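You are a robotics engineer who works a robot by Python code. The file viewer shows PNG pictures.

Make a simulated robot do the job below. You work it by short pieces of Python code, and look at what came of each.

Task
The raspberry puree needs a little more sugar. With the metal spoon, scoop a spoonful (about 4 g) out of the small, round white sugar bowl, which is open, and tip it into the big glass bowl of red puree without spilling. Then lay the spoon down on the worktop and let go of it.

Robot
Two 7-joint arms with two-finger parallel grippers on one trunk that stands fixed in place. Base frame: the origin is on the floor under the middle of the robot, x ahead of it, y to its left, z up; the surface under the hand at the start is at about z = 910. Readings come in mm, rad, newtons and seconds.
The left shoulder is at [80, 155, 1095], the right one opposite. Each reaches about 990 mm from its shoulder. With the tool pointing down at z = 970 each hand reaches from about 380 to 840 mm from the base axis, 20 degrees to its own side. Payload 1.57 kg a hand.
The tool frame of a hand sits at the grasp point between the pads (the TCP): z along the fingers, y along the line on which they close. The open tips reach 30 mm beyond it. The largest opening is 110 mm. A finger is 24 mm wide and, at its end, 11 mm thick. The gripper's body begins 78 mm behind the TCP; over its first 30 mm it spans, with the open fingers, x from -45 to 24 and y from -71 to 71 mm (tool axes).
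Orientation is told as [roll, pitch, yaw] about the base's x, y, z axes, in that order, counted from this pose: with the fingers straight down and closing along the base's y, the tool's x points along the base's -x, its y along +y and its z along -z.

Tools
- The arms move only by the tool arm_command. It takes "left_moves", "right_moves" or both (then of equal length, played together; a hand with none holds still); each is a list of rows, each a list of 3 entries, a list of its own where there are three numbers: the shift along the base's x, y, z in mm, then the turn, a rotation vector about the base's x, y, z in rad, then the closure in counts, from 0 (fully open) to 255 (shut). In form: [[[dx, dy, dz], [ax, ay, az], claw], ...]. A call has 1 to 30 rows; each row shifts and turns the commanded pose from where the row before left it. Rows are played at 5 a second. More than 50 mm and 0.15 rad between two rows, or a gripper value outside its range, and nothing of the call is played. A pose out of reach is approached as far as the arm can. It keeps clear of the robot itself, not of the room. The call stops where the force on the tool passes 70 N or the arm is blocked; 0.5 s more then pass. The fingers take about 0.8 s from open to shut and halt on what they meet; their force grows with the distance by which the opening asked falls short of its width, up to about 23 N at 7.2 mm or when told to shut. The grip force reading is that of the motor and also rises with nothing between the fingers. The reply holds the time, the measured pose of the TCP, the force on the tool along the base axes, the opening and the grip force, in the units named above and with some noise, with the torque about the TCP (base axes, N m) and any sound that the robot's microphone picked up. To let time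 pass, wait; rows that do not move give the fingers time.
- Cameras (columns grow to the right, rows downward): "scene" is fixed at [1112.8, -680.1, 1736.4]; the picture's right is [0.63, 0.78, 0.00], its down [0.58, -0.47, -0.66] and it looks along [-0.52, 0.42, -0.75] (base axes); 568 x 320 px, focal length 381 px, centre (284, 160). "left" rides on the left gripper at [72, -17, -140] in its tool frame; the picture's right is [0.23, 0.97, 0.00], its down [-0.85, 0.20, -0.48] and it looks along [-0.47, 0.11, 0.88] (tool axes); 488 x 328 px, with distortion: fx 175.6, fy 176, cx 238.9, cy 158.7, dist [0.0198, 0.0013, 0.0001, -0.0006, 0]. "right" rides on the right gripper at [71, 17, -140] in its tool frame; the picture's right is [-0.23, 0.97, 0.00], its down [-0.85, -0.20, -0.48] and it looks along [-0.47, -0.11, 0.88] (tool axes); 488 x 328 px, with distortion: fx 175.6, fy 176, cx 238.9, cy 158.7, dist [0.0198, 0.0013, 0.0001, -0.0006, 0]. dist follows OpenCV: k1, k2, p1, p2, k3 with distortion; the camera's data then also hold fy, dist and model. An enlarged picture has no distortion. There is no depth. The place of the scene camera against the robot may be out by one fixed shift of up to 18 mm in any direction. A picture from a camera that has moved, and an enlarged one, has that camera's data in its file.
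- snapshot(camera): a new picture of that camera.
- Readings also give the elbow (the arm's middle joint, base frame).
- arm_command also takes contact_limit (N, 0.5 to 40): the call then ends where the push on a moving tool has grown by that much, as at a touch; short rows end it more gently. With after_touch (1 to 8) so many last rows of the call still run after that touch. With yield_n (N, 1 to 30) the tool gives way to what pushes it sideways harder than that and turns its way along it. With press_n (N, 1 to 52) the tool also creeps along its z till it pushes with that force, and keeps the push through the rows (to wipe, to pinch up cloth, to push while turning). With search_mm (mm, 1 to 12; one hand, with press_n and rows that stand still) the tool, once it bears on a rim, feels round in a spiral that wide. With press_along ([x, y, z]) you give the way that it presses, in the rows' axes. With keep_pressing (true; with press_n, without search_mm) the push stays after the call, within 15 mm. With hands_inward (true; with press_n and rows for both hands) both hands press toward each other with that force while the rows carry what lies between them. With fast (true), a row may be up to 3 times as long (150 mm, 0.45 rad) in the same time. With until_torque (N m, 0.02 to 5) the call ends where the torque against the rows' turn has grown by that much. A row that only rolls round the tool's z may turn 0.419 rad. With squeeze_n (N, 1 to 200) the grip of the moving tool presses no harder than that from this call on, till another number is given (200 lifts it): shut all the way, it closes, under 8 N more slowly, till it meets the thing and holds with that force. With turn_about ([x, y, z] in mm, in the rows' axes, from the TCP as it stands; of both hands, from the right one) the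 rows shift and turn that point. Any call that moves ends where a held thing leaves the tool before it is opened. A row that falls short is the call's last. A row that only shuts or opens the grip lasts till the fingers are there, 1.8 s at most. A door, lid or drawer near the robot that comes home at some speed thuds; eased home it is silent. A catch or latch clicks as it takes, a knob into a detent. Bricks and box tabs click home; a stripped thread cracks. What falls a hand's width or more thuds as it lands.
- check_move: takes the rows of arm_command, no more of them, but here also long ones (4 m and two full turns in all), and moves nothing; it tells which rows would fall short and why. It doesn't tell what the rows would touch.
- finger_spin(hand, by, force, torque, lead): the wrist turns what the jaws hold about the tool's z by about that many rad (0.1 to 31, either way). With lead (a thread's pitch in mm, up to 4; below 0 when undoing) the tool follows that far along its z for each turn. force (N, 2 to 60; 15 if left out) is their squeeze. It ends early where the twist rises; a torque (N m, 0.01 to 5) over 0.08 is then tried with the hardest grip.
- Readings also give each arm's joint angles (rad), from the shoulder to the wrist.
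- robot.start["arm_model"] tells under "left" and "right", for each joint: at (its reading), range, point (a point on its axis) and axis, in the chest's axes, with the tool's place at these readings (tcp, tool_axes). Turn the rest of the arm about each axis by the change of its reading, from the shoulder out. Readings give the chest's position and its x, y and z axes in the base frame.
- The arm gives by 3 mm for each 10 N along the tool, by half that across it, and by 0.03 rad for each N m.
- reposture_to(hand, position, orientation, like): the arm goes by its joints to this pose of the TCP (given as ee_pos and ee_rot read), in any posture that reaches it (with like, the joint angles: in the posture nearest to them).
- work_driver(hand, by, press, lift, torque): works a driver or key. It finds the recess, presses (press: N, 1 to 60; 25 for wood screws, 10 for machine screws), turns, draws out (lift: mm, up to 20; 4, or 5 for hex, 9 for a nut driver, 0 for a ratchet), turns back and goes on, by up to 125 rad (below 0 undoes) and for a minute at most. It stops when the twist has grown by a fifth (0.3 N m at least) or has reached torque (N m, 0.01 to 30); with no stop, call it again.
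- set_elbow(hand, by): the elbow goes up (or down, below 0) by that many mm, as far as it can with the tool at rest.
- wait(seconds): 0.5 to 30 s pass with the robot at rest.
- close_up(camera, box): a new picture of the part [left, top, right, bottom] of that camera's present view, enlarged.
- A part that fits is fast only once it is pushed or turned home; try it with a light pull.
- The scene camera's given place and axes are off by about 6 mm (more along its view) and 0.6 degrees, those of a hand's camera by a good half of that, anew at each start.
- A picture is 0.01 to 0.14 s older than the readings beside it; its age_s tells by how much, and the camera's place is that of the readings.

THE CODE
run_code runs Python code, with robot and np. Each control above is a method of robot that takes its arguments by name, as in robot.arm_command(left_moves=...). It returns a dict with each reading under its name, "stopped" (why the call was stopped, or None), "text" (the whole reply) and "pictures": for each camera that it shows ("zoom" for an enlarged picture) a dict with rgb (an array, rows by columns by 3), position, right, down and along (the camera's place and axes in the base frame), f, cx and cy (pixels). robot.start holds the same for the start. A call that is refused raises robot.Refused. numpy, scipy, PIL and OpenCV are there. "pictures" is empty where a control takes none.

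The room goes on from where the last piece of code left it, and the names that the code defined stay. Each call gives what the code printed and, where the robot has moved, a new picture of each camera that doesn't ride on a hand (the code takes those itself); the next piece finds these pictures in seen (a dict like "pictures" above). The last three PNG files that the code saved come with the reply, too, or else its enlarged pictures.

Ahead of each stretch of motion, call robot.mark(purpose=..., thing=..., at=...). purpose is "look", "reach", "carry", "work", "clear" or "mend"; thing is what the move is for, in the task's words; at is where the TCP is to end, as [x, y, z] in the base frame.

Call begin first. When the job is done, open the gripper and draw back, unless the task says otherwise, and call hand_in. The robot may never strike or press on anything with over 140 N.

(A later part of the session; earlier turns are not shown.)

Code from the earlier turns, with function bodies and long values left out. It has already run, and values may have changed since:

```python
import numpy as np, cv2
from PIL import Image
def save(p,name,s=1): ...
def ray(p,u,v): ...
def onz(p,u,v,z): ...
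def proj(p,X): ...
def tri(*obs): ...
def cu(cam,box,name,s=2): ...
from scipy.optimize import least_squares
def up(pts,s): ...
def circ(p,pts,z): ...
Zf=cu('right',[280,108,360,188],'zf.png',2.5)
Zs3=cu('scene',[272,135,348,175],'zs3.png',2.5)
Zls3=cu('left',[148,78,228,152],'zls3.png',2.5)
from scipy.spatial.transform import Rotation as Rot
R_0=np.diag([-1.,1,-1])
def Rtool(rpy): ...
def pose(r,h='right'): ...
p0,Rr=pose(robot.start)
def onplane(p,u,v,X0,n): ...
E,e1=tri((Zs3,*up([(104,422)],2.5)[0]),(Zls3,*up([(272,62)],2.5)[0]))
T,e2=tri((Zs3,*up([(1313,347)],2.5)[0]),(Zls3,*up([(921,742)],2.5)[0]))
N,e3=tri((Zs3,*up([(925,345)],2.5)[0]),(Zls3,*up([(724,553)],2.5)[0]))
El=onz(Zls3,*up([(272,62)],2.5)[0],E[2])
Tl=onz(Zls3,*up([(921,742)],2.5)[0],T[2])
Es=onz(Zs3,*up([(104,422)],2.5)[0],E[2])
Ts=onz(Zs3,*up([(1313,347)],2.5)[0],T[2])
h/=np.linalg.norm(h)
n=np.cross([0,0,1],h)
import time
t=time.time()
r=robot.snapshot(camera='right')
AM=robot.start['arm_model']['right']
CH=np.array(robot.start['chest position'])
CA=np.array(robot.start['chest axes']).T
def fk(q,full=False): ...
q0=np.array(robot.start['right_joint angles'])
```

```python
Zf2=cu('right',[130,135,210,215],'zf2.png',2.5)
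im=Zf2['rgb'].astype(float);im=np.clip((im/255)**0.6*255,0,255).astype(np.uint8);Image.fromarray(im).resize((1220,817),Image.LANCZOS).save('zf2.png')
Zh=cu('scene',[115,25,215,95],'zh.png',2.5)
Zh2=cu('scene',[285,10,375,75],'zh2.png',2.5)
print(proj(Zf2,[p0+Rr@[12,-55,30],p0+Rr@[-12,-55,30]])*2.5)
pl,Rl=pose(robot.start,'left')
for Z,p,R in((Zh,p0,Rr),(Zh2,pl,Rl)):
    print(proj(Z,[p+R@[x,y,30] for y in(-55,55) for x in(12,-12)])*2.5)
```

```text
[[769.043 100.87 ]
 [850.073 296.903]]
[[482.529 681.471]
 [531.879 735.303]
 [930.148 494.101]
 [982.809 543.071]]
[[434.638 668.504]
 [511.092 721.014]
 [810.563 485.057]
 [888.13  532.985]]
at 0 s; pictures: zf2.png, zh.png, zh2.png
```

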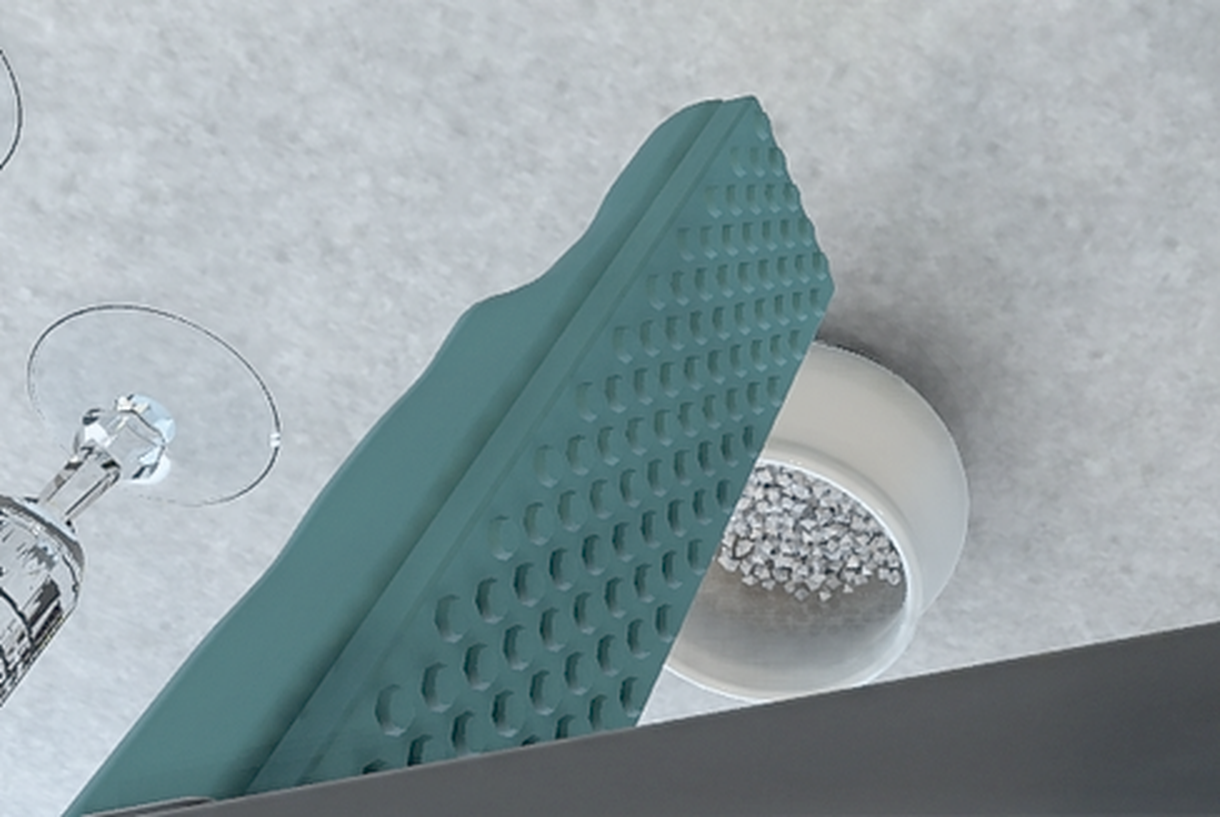

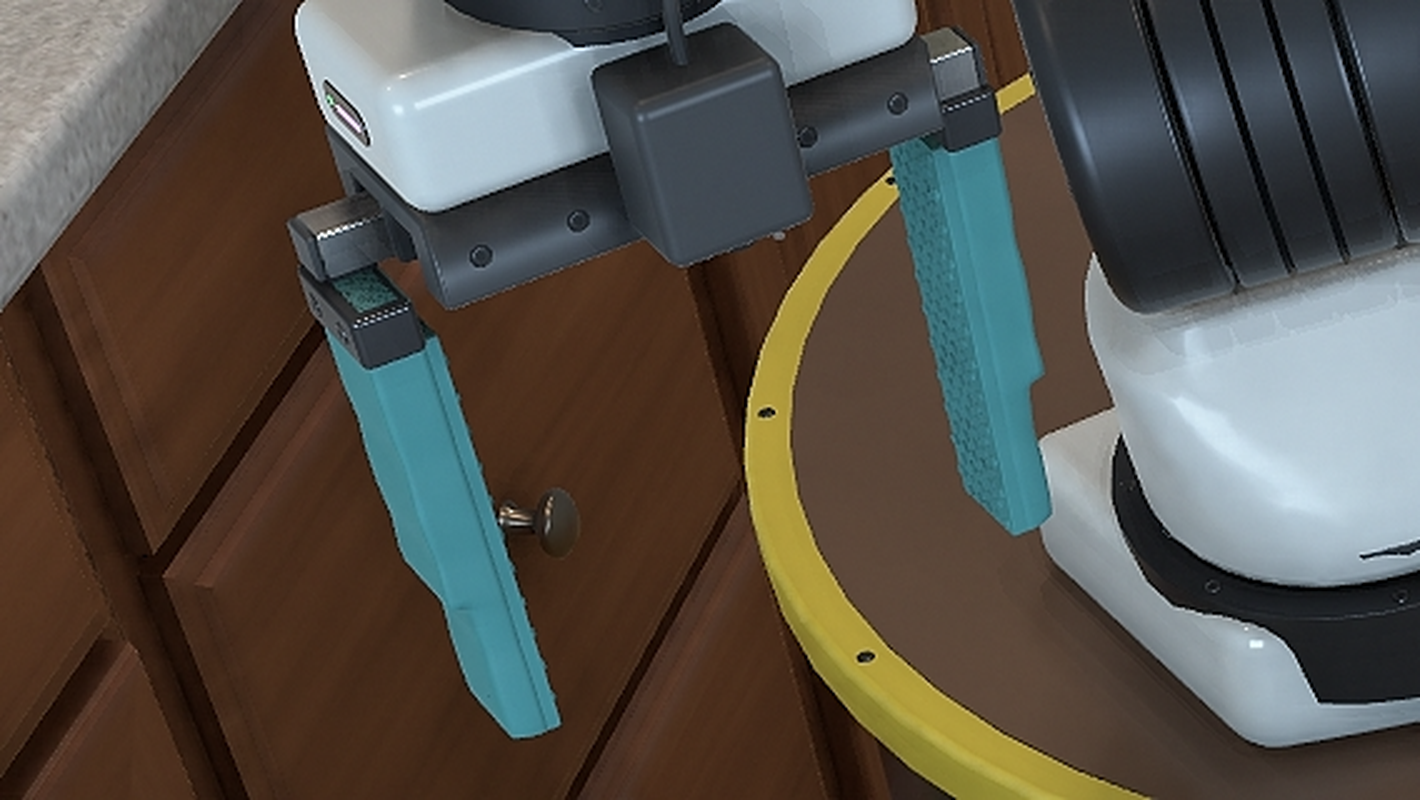

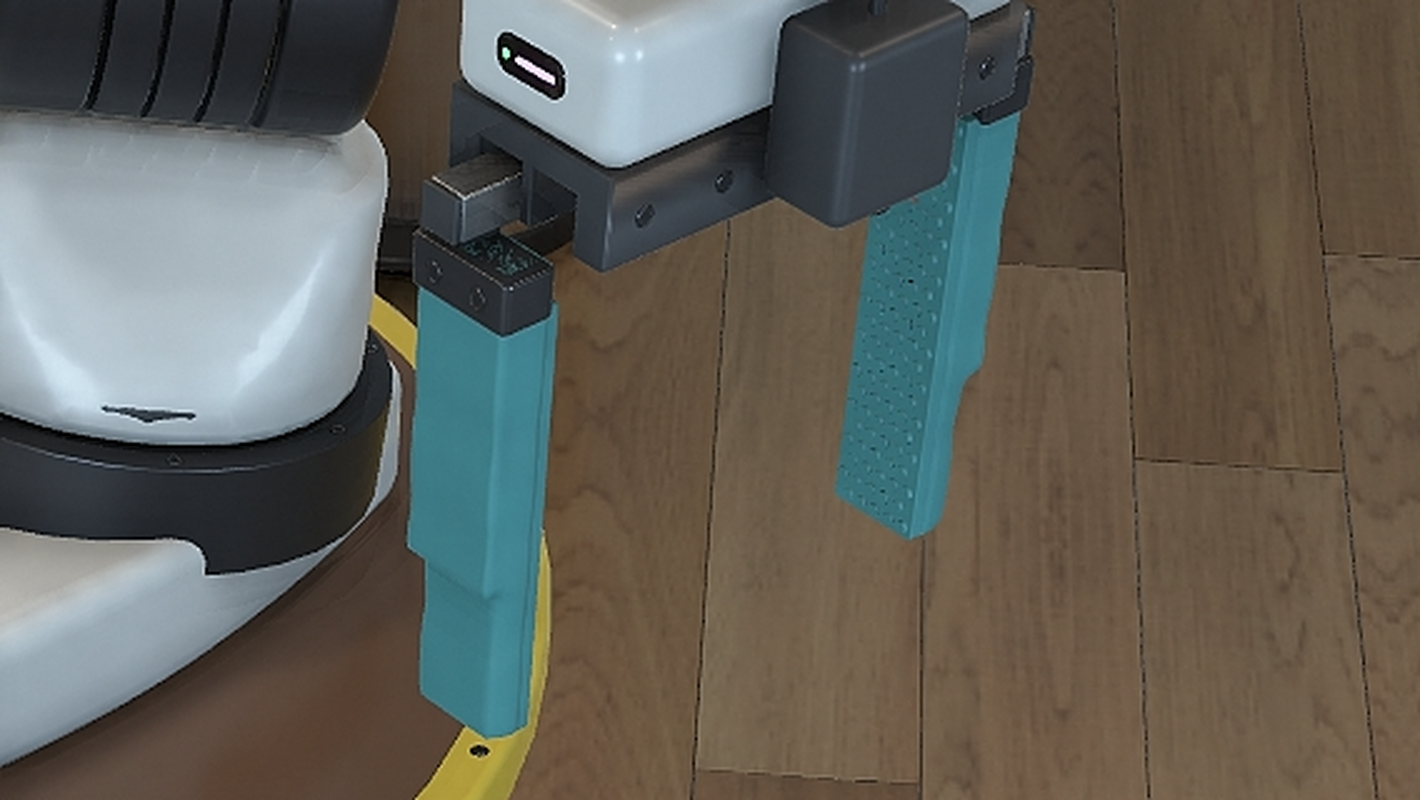

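```python
def Rzyx(yaw,pitch,roll=0): return (Rot.from_euler('z',yaw,degrees=True)*Rot.from_euler('y',pitch,degrees=True)*Rot.from_euler('x',roll,degrees=True)).as_matrix()
TAU=40
RT=Rzyx(0,-TAU)@R_0      # tool axes in the spoon's frame
cur={'p':p0.copy(),'R':Rr.copy(),'g':0}
def rows_of(poses,start=None):
    p,R=(cur['p'],cur['R']) if start is None else start
    rows=[]
    for P,Q,g in poses:
        rows.append([[float(x) for x in P-p],[float(x) for x in Rot.from_matrix(Q@R.T).as_rotvec()],int(round(g))]);p,R=P,Q
    return rows
def ease(n): 
    t=np.arange(1,n+1)/n; return t*t*(3-2*t)
def line(P,Q,g,n,start=None):
    p,R,g0=(cur['p'],cur['R'],cur['g']) if start is None else start
    w=Rot.from_matrix(Q@R.T).as_rotvec()
    return [(p+(np.array(P)-p)*s,Rot.from_rotvec(w*s).as_matrix()@R,g0+(g-g0)*s) for s in ease(n)]
LOG=[]
def show(r):
    print({k:r[k] for k in r if k.startswith('right_') or k in('stopped','time_s','sound','sounds')})
def go(poses,**kw):
    rows=rows_of(poses)
    r=robot.arm_command(right_moves=rows,**kw);LOG.append(r)
    if r['stopped'] is None: cur['p'],cur['R'],cur['g']=poses[-1][0].copy(),poses[-1][1].copy(),poses[-1][2]
    else: cur['p'],cur['R']=pose(r);cur['g']=poses[-1][2]
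    show(r);print('cmd',cur['p'],'err',pose(r)[0]-cur['p'],Rot.from_matrix(pose(r)[1]@cur['R'].T).as_rotvec());return r
def chk(poses):
    rows=rows_of(poses);print('max step',max(np.linalg.norm(r[0]) for r in rows),max(np.linalg.norm(r[1]) for r in rows),len(rows))
    print(robot.check_move(right_moves=rows)['text'])
pre=np.array([547.,-196,1012]);Rg=Rzyx(53.2,0)@RT
path=line(pre,Rg,160,13);chk(path)
robot.mark(purpose='reach',thing='metal spoon',at=[552,-190,942])
r=go(path);print(r['text'])
R1=robot.snapshot(camera='right')['pictures']['right'];save(R1,'r1.png',2.5);r1=r
```

```text
max step 41.64979606903589 0.1320312031255199 13
every row is in reach
{'stopped': None, 'time_s': 3.5, 'right_ee_pos': [545.7, -196.5, 1013.2], 'right_ee_rot': [0.006, -0.699, 0.925], 'right_wrist_force': [-0.1, -0.3, -0.3], 'right_wrist_torque': [-0.01, 0.03, -0.02], 'right_opening': 40.9, 'right_finger_force': 0.0, 'right_joint angles': [0.229, 0.271, -0.168, 2.162, 0.965, 0.719, -2.101], 'right_elbow': [221.3, -253.8, 1452.8]}
cmd [ 547. -196. 1012.] err [-1.3 -0.5  1.2] [0.003 0.003 0.   ]
time_s: 3.5
left_ee_pos: [511.2, -50.6, 1191.5]
left_ee_rot: [0.002, 0.001, 0.001]
left_wrist_force: [0.2, -0.1, -0.6]
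left_wrist_torque: [-0.02, 0.04, 0.03]
left_opening: 109.9
left_finger_force: 0.0
left_joint angles: [-0.597, 0.302, -0.072, 1.546, -0.12, 1.375, 0.555]
left_elbow: [209.9, 128.7, 1465.4]
right_ee_pos: [545.7, -196.5, 1013.2]
right_ee_rot: [0.006, -0.699, 0.925]
right_wrist_force: [-0.1, -0.3, -0.3]
right_wrist_torque: [-0.01, 0.03, -0.02]
right_opening: 40.9
right_finger_force: 0.0
right_joint angles: [0.229, 0.271, -0.168, 2.162, 0.965, 0.719, -2.101]
right_elbow: [221.3, -253.8, 1452.8]
right joints allow a turn about the tool's z of: [5.236, -0.873]
chest position: [82.8, -0.8, 1094.7]
chest axes: [[1.0, 0.0, -0.0028], [0.0, 1.0, 0.0007], [0.0028, -0.0007, 1.0]]
at 4 s; pictures: scene, r1.png
```

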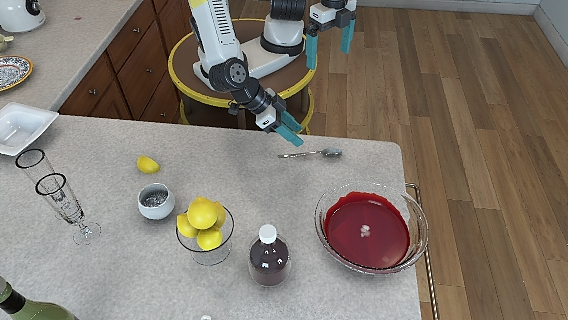

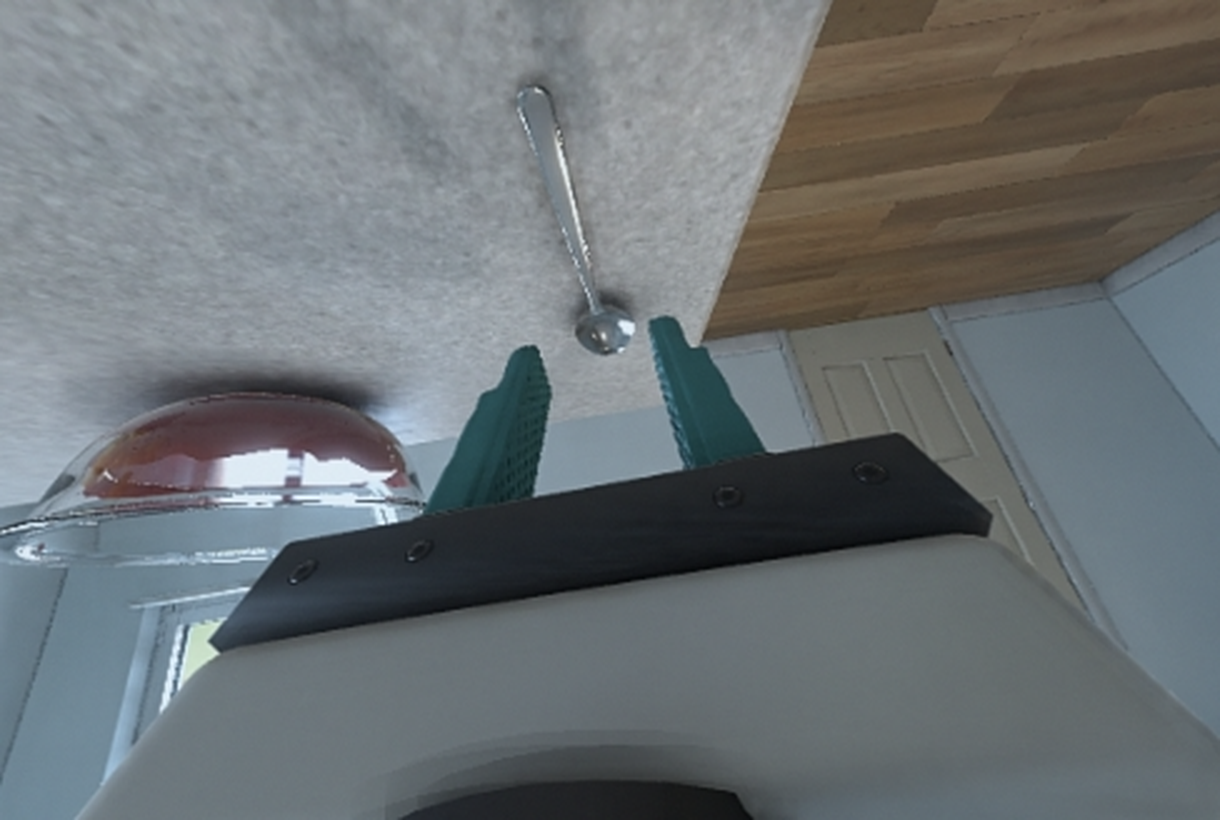

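```python
Zr1=cu('right',[150,25,320,160],'zr1.png',2.5)
Zs4=cu('scene',[250,110,350,170],'zs4.png',2.5)
Zl4=cu('left',[110,40,240,155],'zl4.png',2.5)
p1,Rp1=pose(r1)
print(proj(Zr1,[p1+Rp1@[x,y,30] for y in(-20.45,20.45) for x in(12,-12)])*2.5)
print(proj(Zs4,[p1+Rp1@[x,y,30] for y in(-20.45,20.45) for x in(12,-12)])*2.5)
print(proj(Zl4,[p1+Rp1@[x,y,30] for y in(-20.45,20.45) for x in(12,-12)])*2.5)
```

```text
[[495.314 671.675]
 [534.45  796.287]
 [737.808 617.453]
 [763.332 748.313]]
[[646.332 453.814]
 [738.209 398.953]
 [635.309 313.396]
 [724.738 258.451]]
[[493.844 543.237]
 [525.974 609.546]
 [588.908 445.841]
 [624.207 512.692]]
at 4 s; pictures: zr1.png, zs4.png, zl4.png
```

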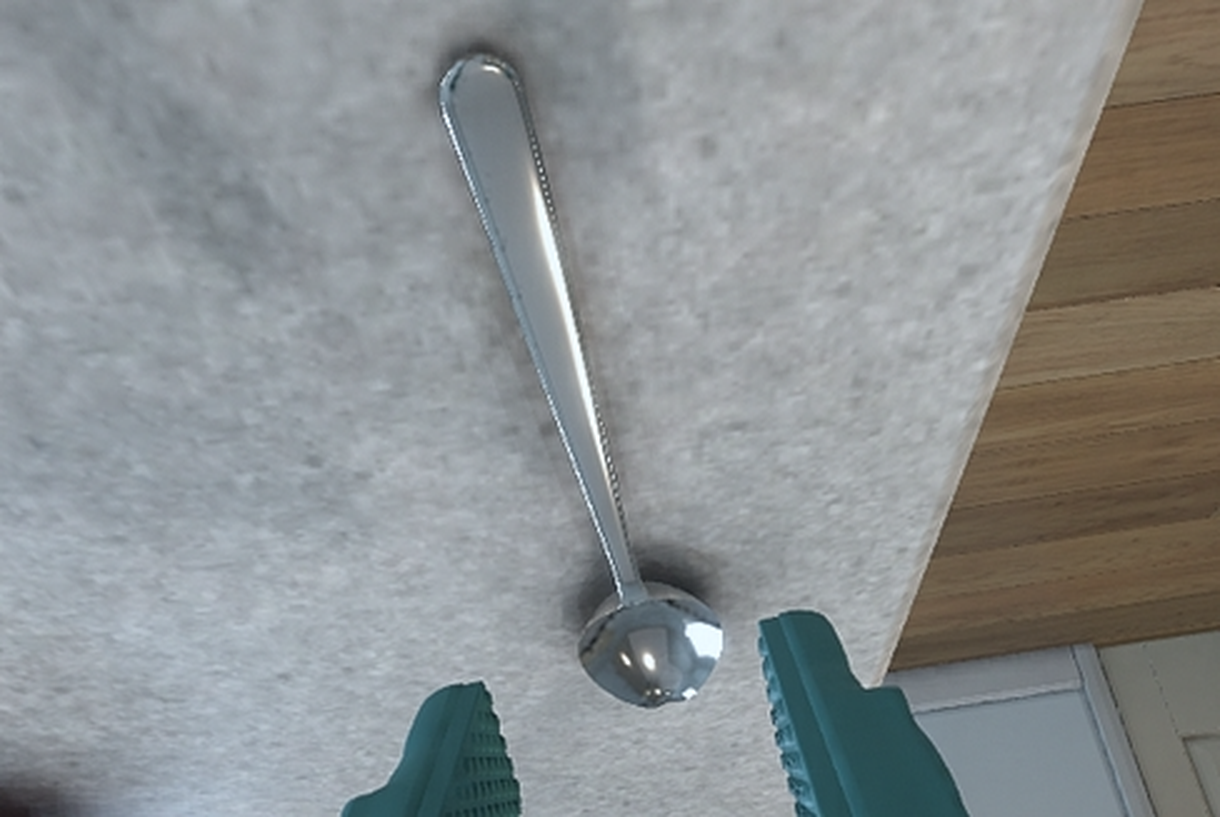

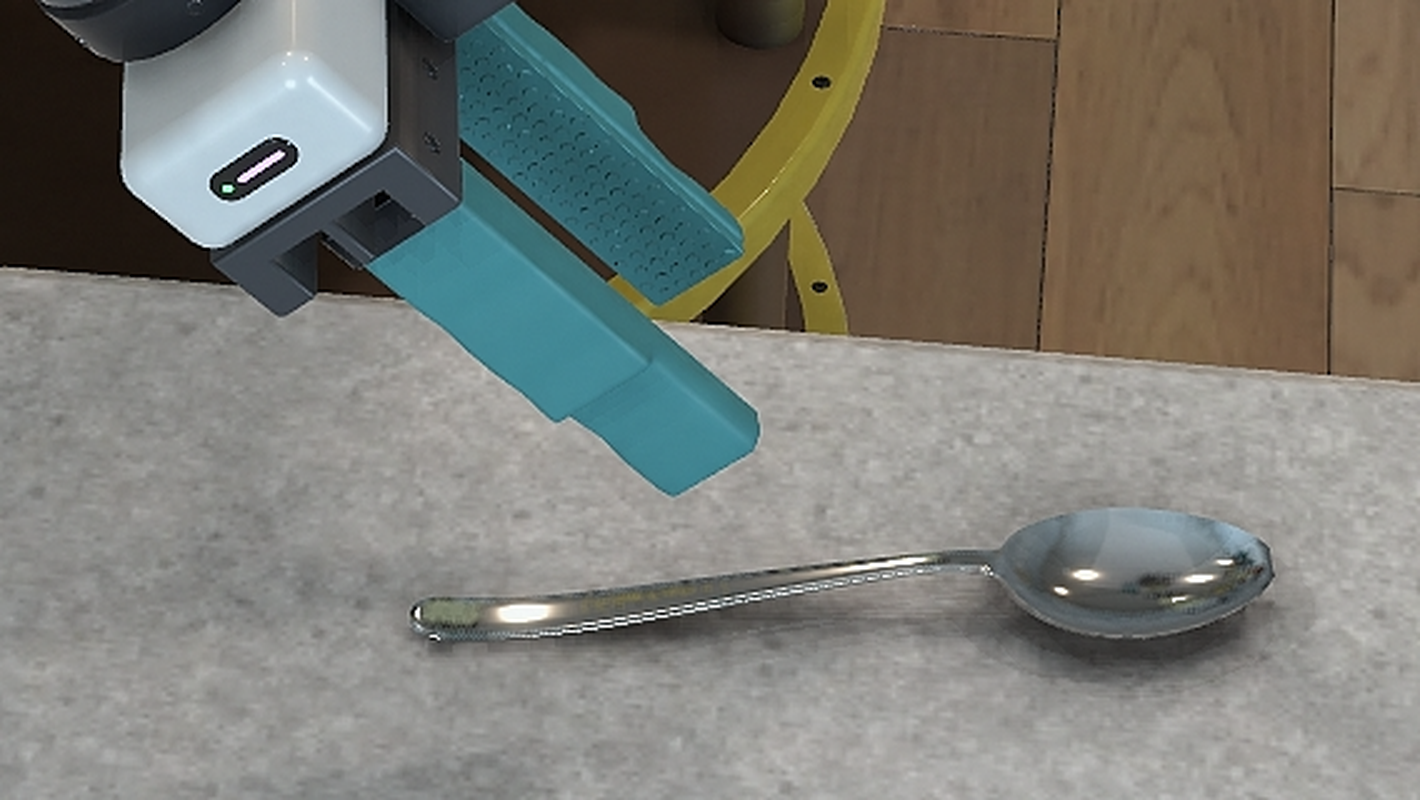

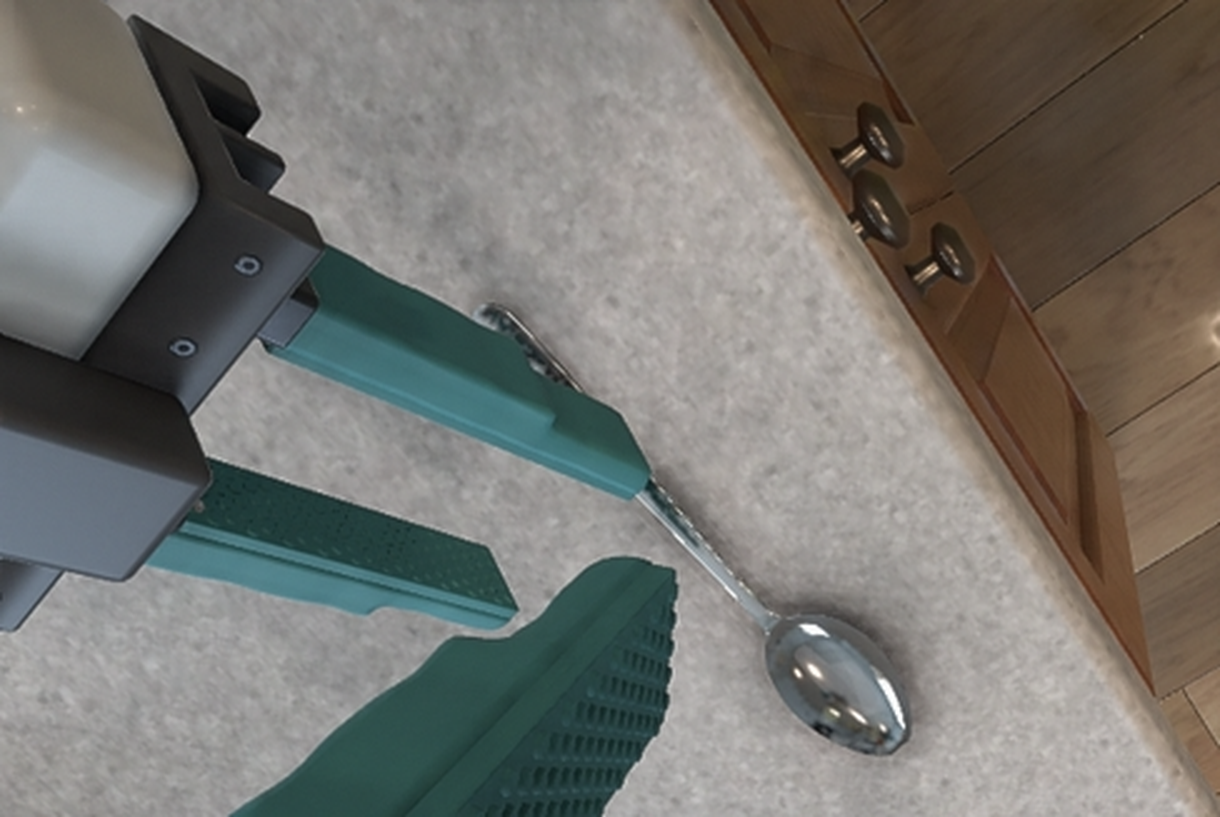

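```python
def U(u,v,s=2.5): return up([(u,v)],s)[0]
# observations: (cam, picture, uv, target) ; target = landmark name or (p,R,opening,sx,sy) finger corner
OBS=[]
def fo(cam,pic,uv,r,hand,sx,sy): OBS.append((cam,pic,U(*uv),(pose(r,hand),r[hand+'_opening'],sx,sy)))
def lo(cam,pic,uv,name,s=2.5): OBS.append((cam,pic,U(*uv,s),name))
st=robot.start
fo('right',Zf,(330,130),st,'right',1,1);fo('right',Zf,(347,347),st,'right',-1,1)
fo('right',Zf2,(755,97),st,'right',1,-1);fo('right',Zf2,(830,288),st,'right',-1,-1)
fo('right',Zr1,(483,682),r1,'right',1,-1);fo('right',Zr1,(759,622),r1,'right',1,1)
fo('scene',Zh,(560,727),st,'right',-1,-1);fo('scene',Zh,(1014,535),st,'right',-1,1);fo('scene',Zh,(963,487),st,'right',1,1)
fo('scene',Zh2,(527,726),st,'left',-1,-1);fo('scene',Zh2,(910,540),st,'left',-1,1);fo('scene',Zh2,(836,493),st,'left',1,1)
fo('scene',Zs4,(657,306),r1,'right',1,1);fo('scene',Zs4,(743,253),r1,'right',-1,1)
fo('left',Zl4,(488,547),r1,'right',1,-1);fo('left',Zl4,(519,611),r1,'right',-1,-1)
fo('left',Zl4,(674,569),r1,'left',1,-1)
lo('scene',Zs3,(104,422),'E');lo('left',Zls3,(272,62),'E');lo('right',Zr1,(478,55),'E')
lo('scene',Zs3,(1313,347),'T');lo('left',Zls3,(921,742),'T');lo('right',Zr1,(655,707),'T')
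lo('scene',Zs3,(925,345),'N');lo('left',Zls3,(724,553),'N');lo('right',Zr1,(634,600),'N')
LM={'E':E.copy(),'T':T.copy(),'N':N.copy()}
CAL={c:np.zeros(6) for c in('scene','left','right')}
def cor(cam,p,cal=None):
    c=(CAL if cal is None else cal)[cam];A=np.array([p['right'],p['down'],p['along']],float).T
    u_,_,vt=np.linalg.svd(A);A=u_@vt
    B=A@Rot.from_rotvec(c[3:]).as_matrix();q=dict(p);q['position']=np.array(p['position'])+A@c[:3];q['right'],q['down'],q['along']=B.T;return q
def ba(extra=None):
    global CAL,FG
    names=list(LM)
    def unpack(x): return {c:x[6*i:6*i+6]*[1,1,1,.001,.001,.001] for i,c in enumerate(('scene','left','right'))},x[18:21],{n:x[21+3*i:24+3*i] for i,n in enumerate(names)}
    def res(x,v=False):
        cal,fg,lm=unpack(x);out=[]
        for cam,pic,uv,t in OBS:
            if isinstance(t,str): X=lm[t];sg=0.5
            else:
                (p,R),op,sx,sy=t;X=p+R@[sx*fg[0],sy*(op/2+fg[1]),fg[2]];sg=0.4 if np.linalg.norm(X-pic['position'])<215 else 0.8
            q=cor(cam,pic,cal);e=(proj(q,X)[0]-uv)/q['f']*((X-q['position'])@q['along'])
            if v: print(cam,t if isinstance(t,str) else t[1:],e.round(1))
            out+=list(e/sg)
        out+=list(x[:6]/[10,10,12,8,8,8])+list(x[6:12]/[3,3,3,5,5,5])+list(x[12:18]/[3,3,3,5,5,5])+list((fg-[12,2,30])/[1,2,1.])
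        if extra: out+=list(extra(cal,lm))
        return np.array(out)
    x0=np.r_[np.zeros(18),12,2,30,np.concatenate([LM[n] for n in names])]
    s=least_squares(res,x0);res(s.x,True);CAL,FG,lm=unpack(s.x);LM.update(lm)
    sd=np.sqrt(np.diag(np.linalg.inv(s.jac.T@s.jac)))
    print(s.x[:18].reshape(3,6).round(1),FG);[print(n,LM[n].round(1),sd[21+3*i:24+3*i].round(1)) for i,n in enumerate(names)]
ba()
d=LM['T']-LM['E'];print(np.degrees(np.arctan2(d[1],d[0])),np.linalg.norm(d))
```

```text
right (109.8, 1, 1) [0.2 1. ]
right (109.8, -1, 1) [0.2 0.2]
right (109.8, 1, -1) [-0.   0.8]
right (109.8, -1, -1) [0.  0.2]
right (40.9, 1, -1) [ 0.5 -1.1]
right (40.9, 1, 1) [-1.  -0.8]
scene (109.8, -1, -1) [-1.7  0.5]
scene (109.8, -1, 1) [ 0.9 -0.1]
scene (109.8, 1, 1) [1.1 0.5]
scene (109.9, -1, -1) [-0.6  0.3]
scene (109.9, -1, 1) [ 0.3 -0.7]
scene (109.9, 1, 1) [ 0.6 -0.2]
scene (40.9, 1, 1) [-0.1 -0.3]
scene (40.9, -1, 1) [-0.4  0. ]
left (40.9, 1, -1) [0.1 0. ]
left (40.9, -1, -1) [ 0.  -0.4]
left (109.9, 1, -1) [ 0.1 -0.3]
scene E [ 0.3 -0.2]
left E [ 0.  -0.1]
right E [-0.3 -0.2]
scene T [-0.1  0.3]
left T [-0.7  0.9]
right T [ 1.2 -0.5]
scene N [-0.3 -0.1]
left N [ 0.6 -0.3]
right N [-0.6  0.3]
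[[ -9.5   7.4  -4.6   6.2   5.4  -3.8]
 [  1.8  -1.7  -1.4 -11.7  -3.5   6.9]
 [ -2.1   1.2  -1.1   3.2  11.3  -2.1]] [11.309  2.227 30.15 ]
E [ 521.  -230.6  912.9] [0.5 0.5 1. ]
T [635.3 -81.6 925.2] [0.6 0.7 0.9]
N [ 597.6 -129.2  926.7] [0.5 0.6 0.8]
52.525121721671105 188.1952739420671
at 4 s; pictures: none, as the robot has not moved
```

```python
YAW0=52.7
h=np.array([np.cos(np.radians(YAW0)),np.sin(np.radians(YAW0)),0]);n=np.cross([0,0,1],h)
G=LM['E']+53*h;G[2]=941.0
Rg=Rzyx(YAW0,0)@RT
robot.mark(purpose='reach',thing='metal spoon',at=[float(x) for x in G])
r=go(line(G+[0,0,6],Rg,195,5))
r=go([(G+[0,0,3],Rg,195),(G,Rg,195)],contact_limit=3)
r2=r
Zr2=cu('right',[170,70,310,190],'zr2.png',2.5)
Zs5=cu('scene',[262,125,352,175],'zs5.png',2.5)
```

```text
{'stopped': None, 'time_s': 5.6, 'right_ee_pos': [552.2, -188.1, 946.6], 'right_ee_rot': [0.01, -0.696, 0.917], 'right_wrist_force': [-0.2, -0.7, 0.4], 'right_wrist_torque': [0.02, 0.0, -0.04], 'right_opening': 26.4, 'right_finger_force': 0.0, 'right_joint angles': [0.293, 0.415, -0.103, 2.194, 1.161, 0.625, -2.34], 'right_elbow': [265.6, -268.4, 1424.6]}
cmd [ 553.13  -188.427  947.   ] err [-0.93   0.327 -0.4  ] [0.003 0.007 0.004]
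{'stopped': None, 'time_s': 7.0, 'right_ee_pos': [549.3, -188.6, 940.5], 'right_ee_rot': [0.006, -0.697, 0.917], 'right_wrist_force': [-0.5, -0.4, 0.0], 'right_wrist_torque': [0.02, 0.04, 0.01], 'right_opening': 26.4, 'right_finger_force': 0.1, 'right_joint angles': [0.3, 0.424, -0.094, 2.201, 1.182, 0.616, -2.368], 'right_elbow': [265.7, -270.7, 1423.7]}
cmd [ 553.13  -188.427  941.   ] err [-3.83  -0.173 -0.5  ] [0.002 0.004 0.001]
at 7 s; pictures: scene, zr2.png, zs5.png
```

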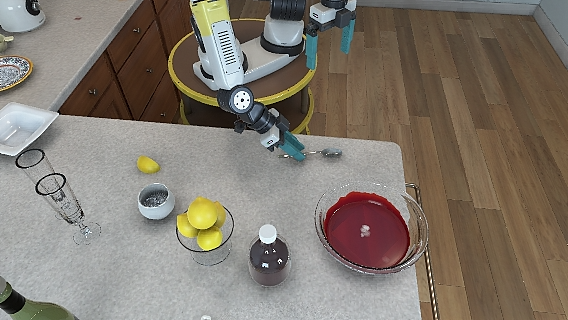

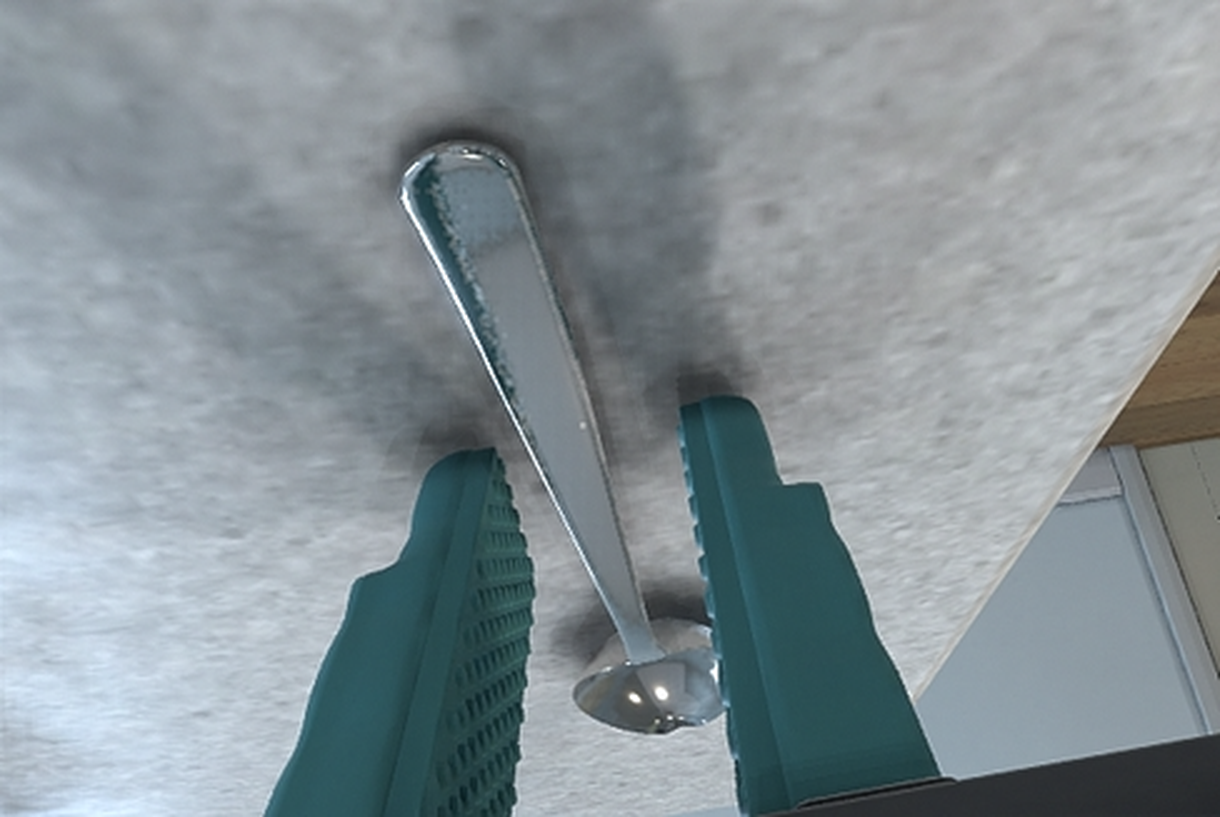

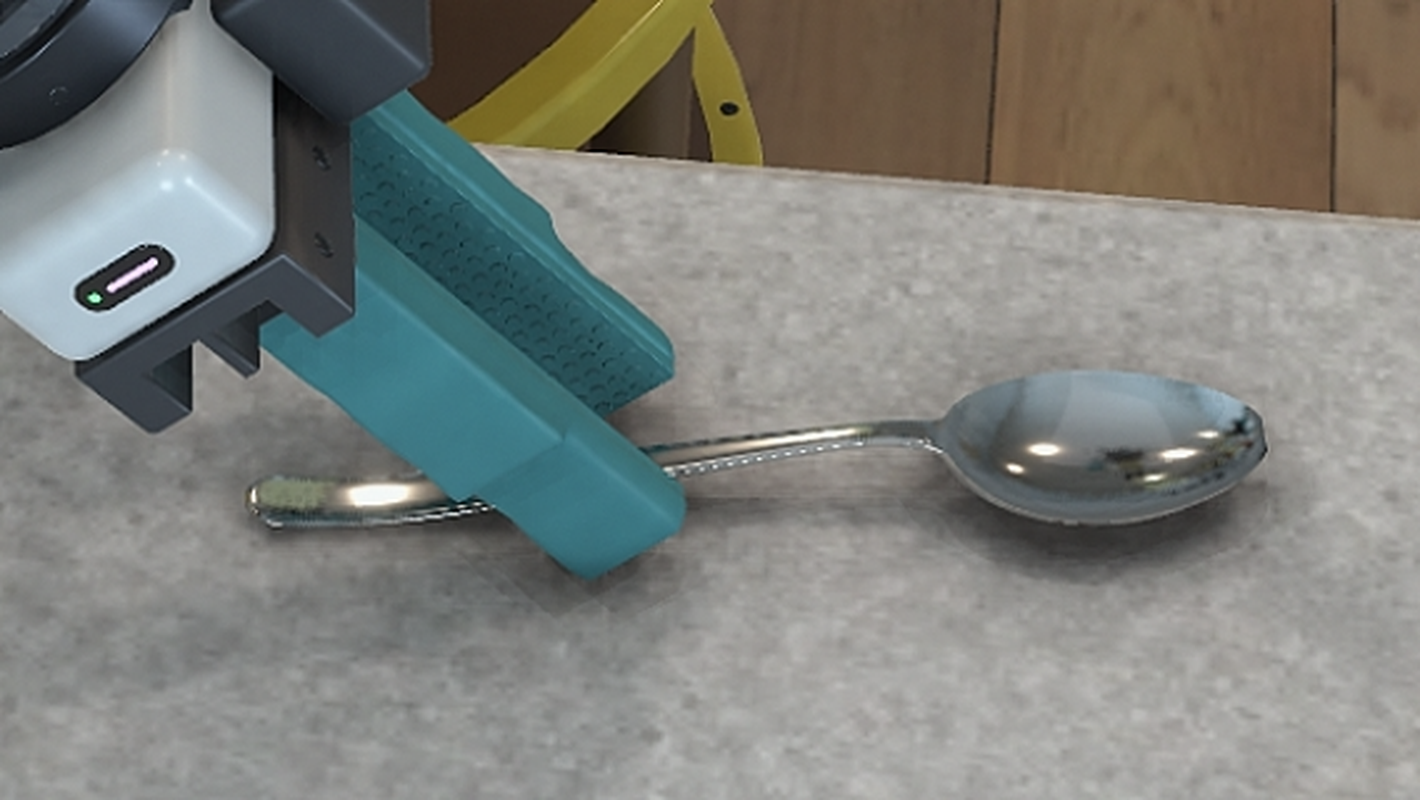

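```python
fo('right',Zr2,(494,447),r2,'right',1,-1);fo('right',Zr2,(680,407),r2,'right',1,1)
fo('scene',Zs5,(673,378),r2,'right',-1,1)
lo('right',Zr2,(461,141),'E');lo('right',Zr2,(667,733),'T');lo('right',Zr2,(645,660),'N')
lo('right',Zr1,(708,147),'spot');lo('right',Zr2,(770,211),'spot');LM['spot']=np.array([520,-200,908.])
ba()
p2,Rp2=pose(r2)
for k in 'ENT': print(k,Rp2.T@(LM[k]-p2),(LM[k]-p2)@h,(LM[k]-p2)@n)
# plane sweep of the worktop between two pictures
def ortho(cam,pic,c,size,z,res=0.5):
    q=cor(cam,pic);xs=np.arange(-size,size,res);X,Y=np.meshgrid(xs,xs)
    uv=proj(q,np.c_[c[0]+X.ravel(),c[1]+Y.ravel(),np.full(X.size,z)]).astype(np.float32)
    g=cv2.cvtColor(pic['rgb'],cv2.COLOR_RGB2GRAY).astype(np.float32)
    o=cv2.remap(g,uv[:,0].reshape(X.shape),uv[:,1].reshape(X.shape),cv2.INTER_LINEAR)
    o=cv2.GaussianBlur(o,(0,0),1.5)-cv2.GaussianBlur(o,(0,0),8);return o/o.std()
c=LM['E']+25*h+30*n
for (ca,A),(cb,B) in [(('right',Zr1),('right',Zr2)),(('right',Zr1),('left',Zls3)),(('right',Zr1),('scene',Zs3)),(('left',Zls3),('scene',Zs3))]:
    sc=[(round(float((ortho(ca,A,c,14,z)*ortho(cb,B,c,14,z)).mean()),2),z) for z in np.arange(902,916,0.5)];print(ca,cb,max(sc))
```

```text
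right (109.8, 1, 1) [-0.2  1.8]
right (109.8, -1, 1) [-0.2  0.6]
right (109.8, 1, -1) [-0.1  1.3]
right (109.8, -1, -1) [-0.3  0.2]
right (40.9, 1, -1) [ 0.5 -0.5]
right (40.9, 1, 1) [-1.5 -0. ]
scene (109.8, -1, -1) [-1.4  0.3]
scene (109.8, -1, 1) [ 0.5 -0. ]
scene (109.8, 1, 1) [1.  0.8]
scene (109.9, -1, -1) [-0.4 -0.1]
scene (109.9, -1, 1) [ 0.  -0.9]
scene (109.9, 1, 1) [ 0.7 -0.1]
scene (40.9, 1, 1) [ 0.4 -0.3]
scene (40.9, -1, 1) [-0.4  0.3]
left (40.9, 1, -1) [0.5 0.1]
left (40.9, -1, -1) [ 0.2 -0.8]
left (109.9, 1, -1) [ 0.1 -0.2]
scene E [ 0.6 -0.3]
left E [ 0.  -0.2]
right E [-0.5 -0.5]
scene T [-0.2  0.7]
left T [-0.9  1.1]
right T [ 0.6 -0.2]
scene N [-0.3 -0.1]
left N [ 0.5 -0.3]
right N [-0.9  0.5]
right (26.4, 1, -1) [-0.1 -1.4]
right (26.4, 1, 1) [ 1.4 -1.7]
scene (26.4, -1, 1) [-0.9 -0.7]
right E [0.1 0.3]
right T [ 1.1 -0.2]
right N [ 0.3 -0.2]
right spot [-0.3  0.1]
right spot [ 0.3 -0.1]
[[ -8.7   6.7  -4.4   5.5   4.5  -3.5]
 [  2.1  -1.4   0.2 -11.3  -6.2   9.7]
 [ -1.1   0.5  -0.2   2.3   8.1  -5.2]] [11.011  1.838 30.171]
E [ 520.9 -230.5  912.6] [0.4 0.5 0.8]
T [635.6 -82.4 925.3] [0.5 0.6 0.7]
N [ 597.7 -129.7  926.8] [0.5 0.5 0.7]
spot [ 511.9 -189.5  908.2] [1.1 1.8 2.1]
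E [ 56.648  -2.915 -11.115] -50.56736250201617 -2.840825835703347
N [-49.637  -2.892  59.401] 76.19353194274146 -2.7484458568514785
T [-95.112  -4.483  99.397] 136.73914706389667 -4.267427670536185
right right (0.74, np.float64(909.0))
right left (0.19, np.float64(912.0))
right scene (0.77, np.float64(910.5))
left scene (0.14, np.float64(910.5))
at 7 s; pictures: none, as the robot has not moved
```

```python
P=cur['p']-2.5*n+1.5*h
r=go([(P,Rg,205),(P,Rg,225),(P,Rg,255),(P,Rg,255),(P,Rg,255)]);r3=r
Zr3=cu('right',[170,70,310,190],'zr3.png',2.5)
Zs6=cu('scene',[262,125,352,175],'zs6.png',2.5)
```

```text
{'stopped': None, 'time_s': 8.7, 'right_ee_pos': [553.7, -186.9, 940.7], 'right_ee_rot': [0.002, -0.697, 0.921], 'right_wrist_force': [0.0, 0.3, 0.2], 'right_mean force': [-0.07, 0.19, 0.13], 'right_wrist_torque': [-0.04, 0.02, 0.02], 'right_opening': 8.6, 'right_finger_force': 22.7, 'right_joint angles': [0.297, 0.428, -0.094, 2.192, 1.178, 0.613, -2.361], 'right_elbow': [266.9, -270.7, 1421.3]}
cmd [ 556.028 -188.749  941.   ] err [-2.328  1.849 -0.3  ] [0.    0.002 0.002]
at 9 s; pictures: scene, zr3.png, zs6.png
```

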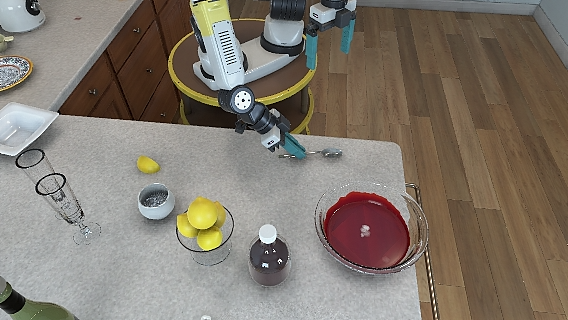

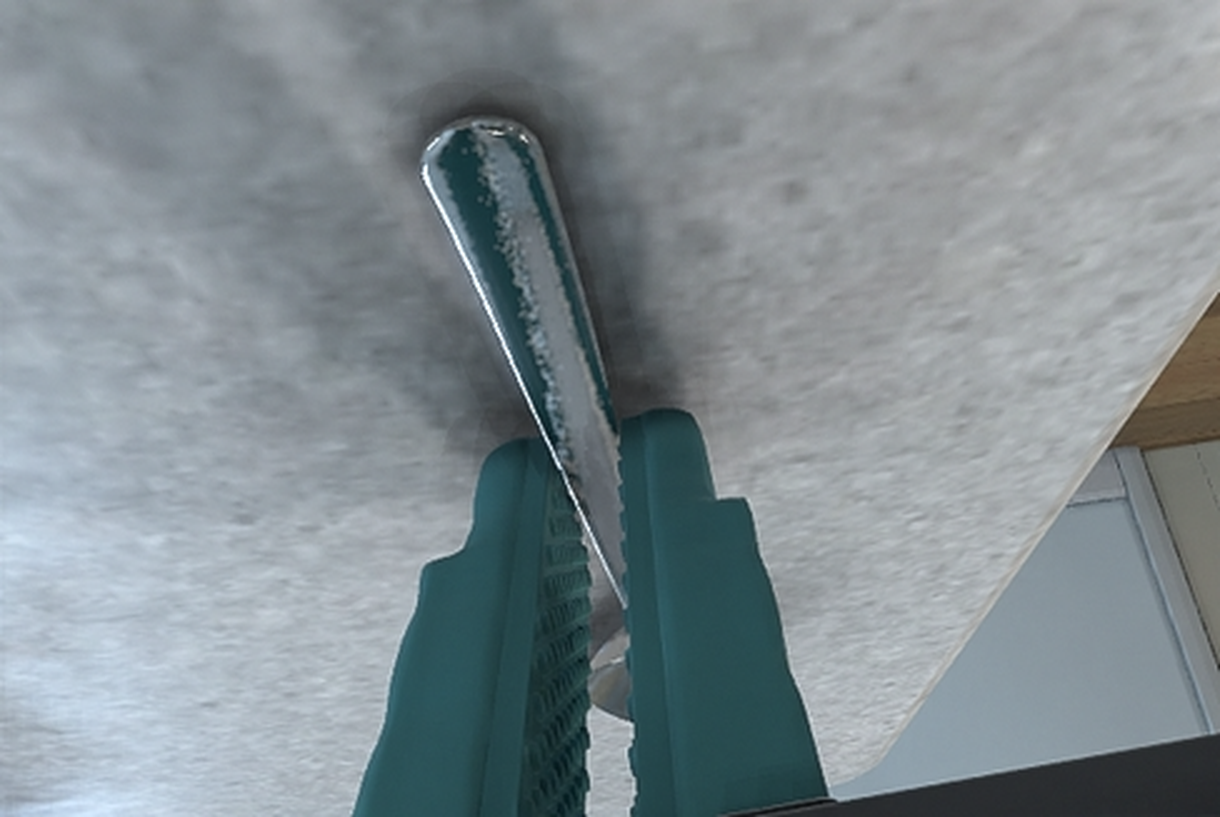

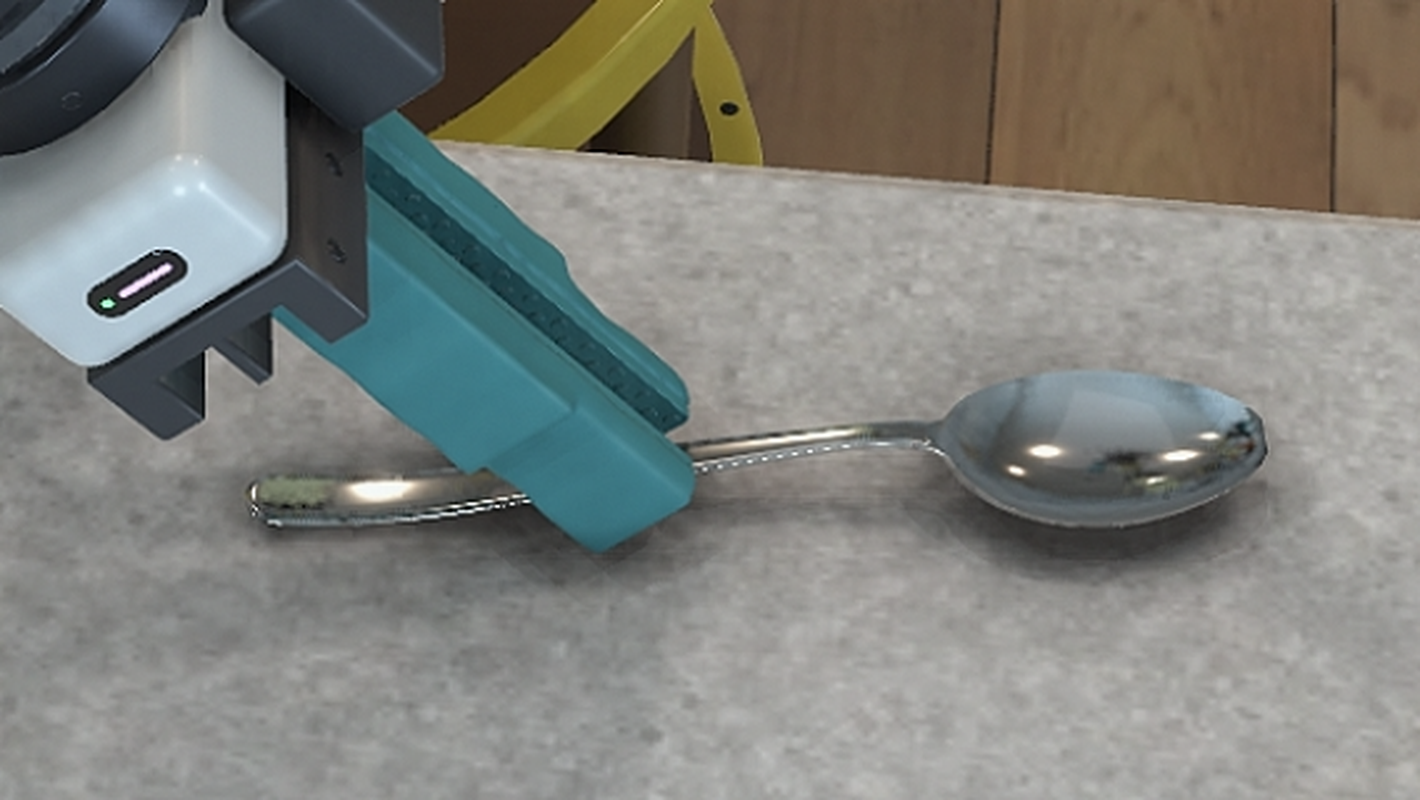

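```python
p3,Rp3=pose(r3)
Rs0=Rzyx(YAW0,0)
def overlay(cam,pic,curves,name,s=2.5,gamma=1):
    im=np.array(Image.fromarray(pic['rgb']).resize((int(pic['rgb'].shape[1]*s),int(pic['rgb'].shape[0]*s)),Image.LANCZOS))
    if gamma!=1: im=(255*(im/255.)**gamma).astype(np.uint8)
    q=cor(cam,pic)
    for C,col in curves:
        for u,v in (proj(q,C)+.5)*s-.5:
            if abs(u)<5000 and abs(v)<5000: cv2.circle(im,(int(round(u)),int(round(v))),2,col,-1)
    Image.fromarray(im).save(name)
# rim of the spoon's bowl from the top view, cut with a plane through neck and tip
E0=LM['E'].copy();E0[2]=909.3
rimL=up([(745,537),(790,536),(840,553),(885,590),(918,635),(937,685),(936,728),(905,753),(860,750),(810,733),(762,698),(726,650),(712,605),(716,568)],2.5)
rimR2=up([(573,692),(590,712),(625,728),(667,733),(700,724),(590,675),(625,663),(680,652),(710,652)],2.5)
rimSc=up([(950,300),(1010,280),(1100,270),(1190,278),(1260,298),(1305,325),(1310,372),(1260,413),(1190,442),(1110,453),(1030,443),(965,410),(935,375)],2.5)
for z in(923,925.5):
  for cam,pic,pts in(('left',Zls3,rimL),('right',Zr2,rimR2),('scene',Zs3,rimSc)):
    print(z,cam,[tuple(np.round((Rs0.T@(onz(cor(cam,pic),u,v,z)-E0))[:2],1).tolist()) for u,v in pts])
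print('finger corner in scene',(proj(cor('scene',Zs6),p3+Rp3@[-11,4.3+1.8,30.2])+.5)*2.5)
print('E',(proj(cor('right',Zr3),LM['E'])+.5)*2.5)
Zr1p=None
R1p=R1
save({'rgb':R1['rgb'][140:245,0:190]},'r1p.png',7)
```

```text
923 left [(127.5, 4.0), (133.7, 11.6), (143.5, 17.2), (155.9, 18.7), (168.3, 16.9), (179.8, 11.7), (187.3, 4.2), (187.3, -5.6), (180.0, -13.0), (169.6, -18.7), (156.4, -20.7), (143.0, -18.4), (133.7, -12.9), (128.3, -6.0)]
923 right [(149.5, -18.4), (166.1, -17.5), (184.2, -12.1), (195.7, -3.1), (193.4, 5.4), (140.7, -13.1), (137.6, -5.2), (137.6, 6.3), (141.3, 12.2)]
923 scene [(132.5, 13.0), (142.3, 17.1), (156.7, 18.9), (170.7, 16.9), (181.2, 12.3), (187.5, 6.3), (187.0, -3.7), (178.1, -12.1), (166.6, -17.9), (154.0, -19.9), (141.9, -17.5), (132.5, -10.4), (128.6, -2.9)]
925.5 left [(127.3, 5.0), (133.4, 12.6), (143.1, 18.1), (155.5, 19.6), (167.8, 17.8), (179.2, 12.7), (186.7, 5.2), (186.6, -4.5), (179.4, -11.9), (169.0, -17.5), (155.9, -19.6), (142.7, -17.3), (133.4, -11.9), (128.0, -4.9)]
925.5 right [(142.0, -17.3), (158.0, -16.5), (175.6, -11.2), (186.7, -2.5), (184.5, 5.8), (133.4, -12.1), (130.5, -4.5), (130.5, 6.6), (134.0, 12.3)]
925.5 scene [(132.0, 10.6), (141.9, 14.7), (156.2, 16.6), (170.2, 14.5), (180.6, 9.9), (186.9, 4.0), (186.4, -6.0), (177.6, -14.4), (166.0, -20.2), (153.5, -22.1), (141.4, -19.8), (132.1, -12.7), (128.2, -5.2)]
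finger corner in scene [[694.175 418.906]]
E [[467.308 126.65 ]]
at 9 s; pictures: r1p.png
```

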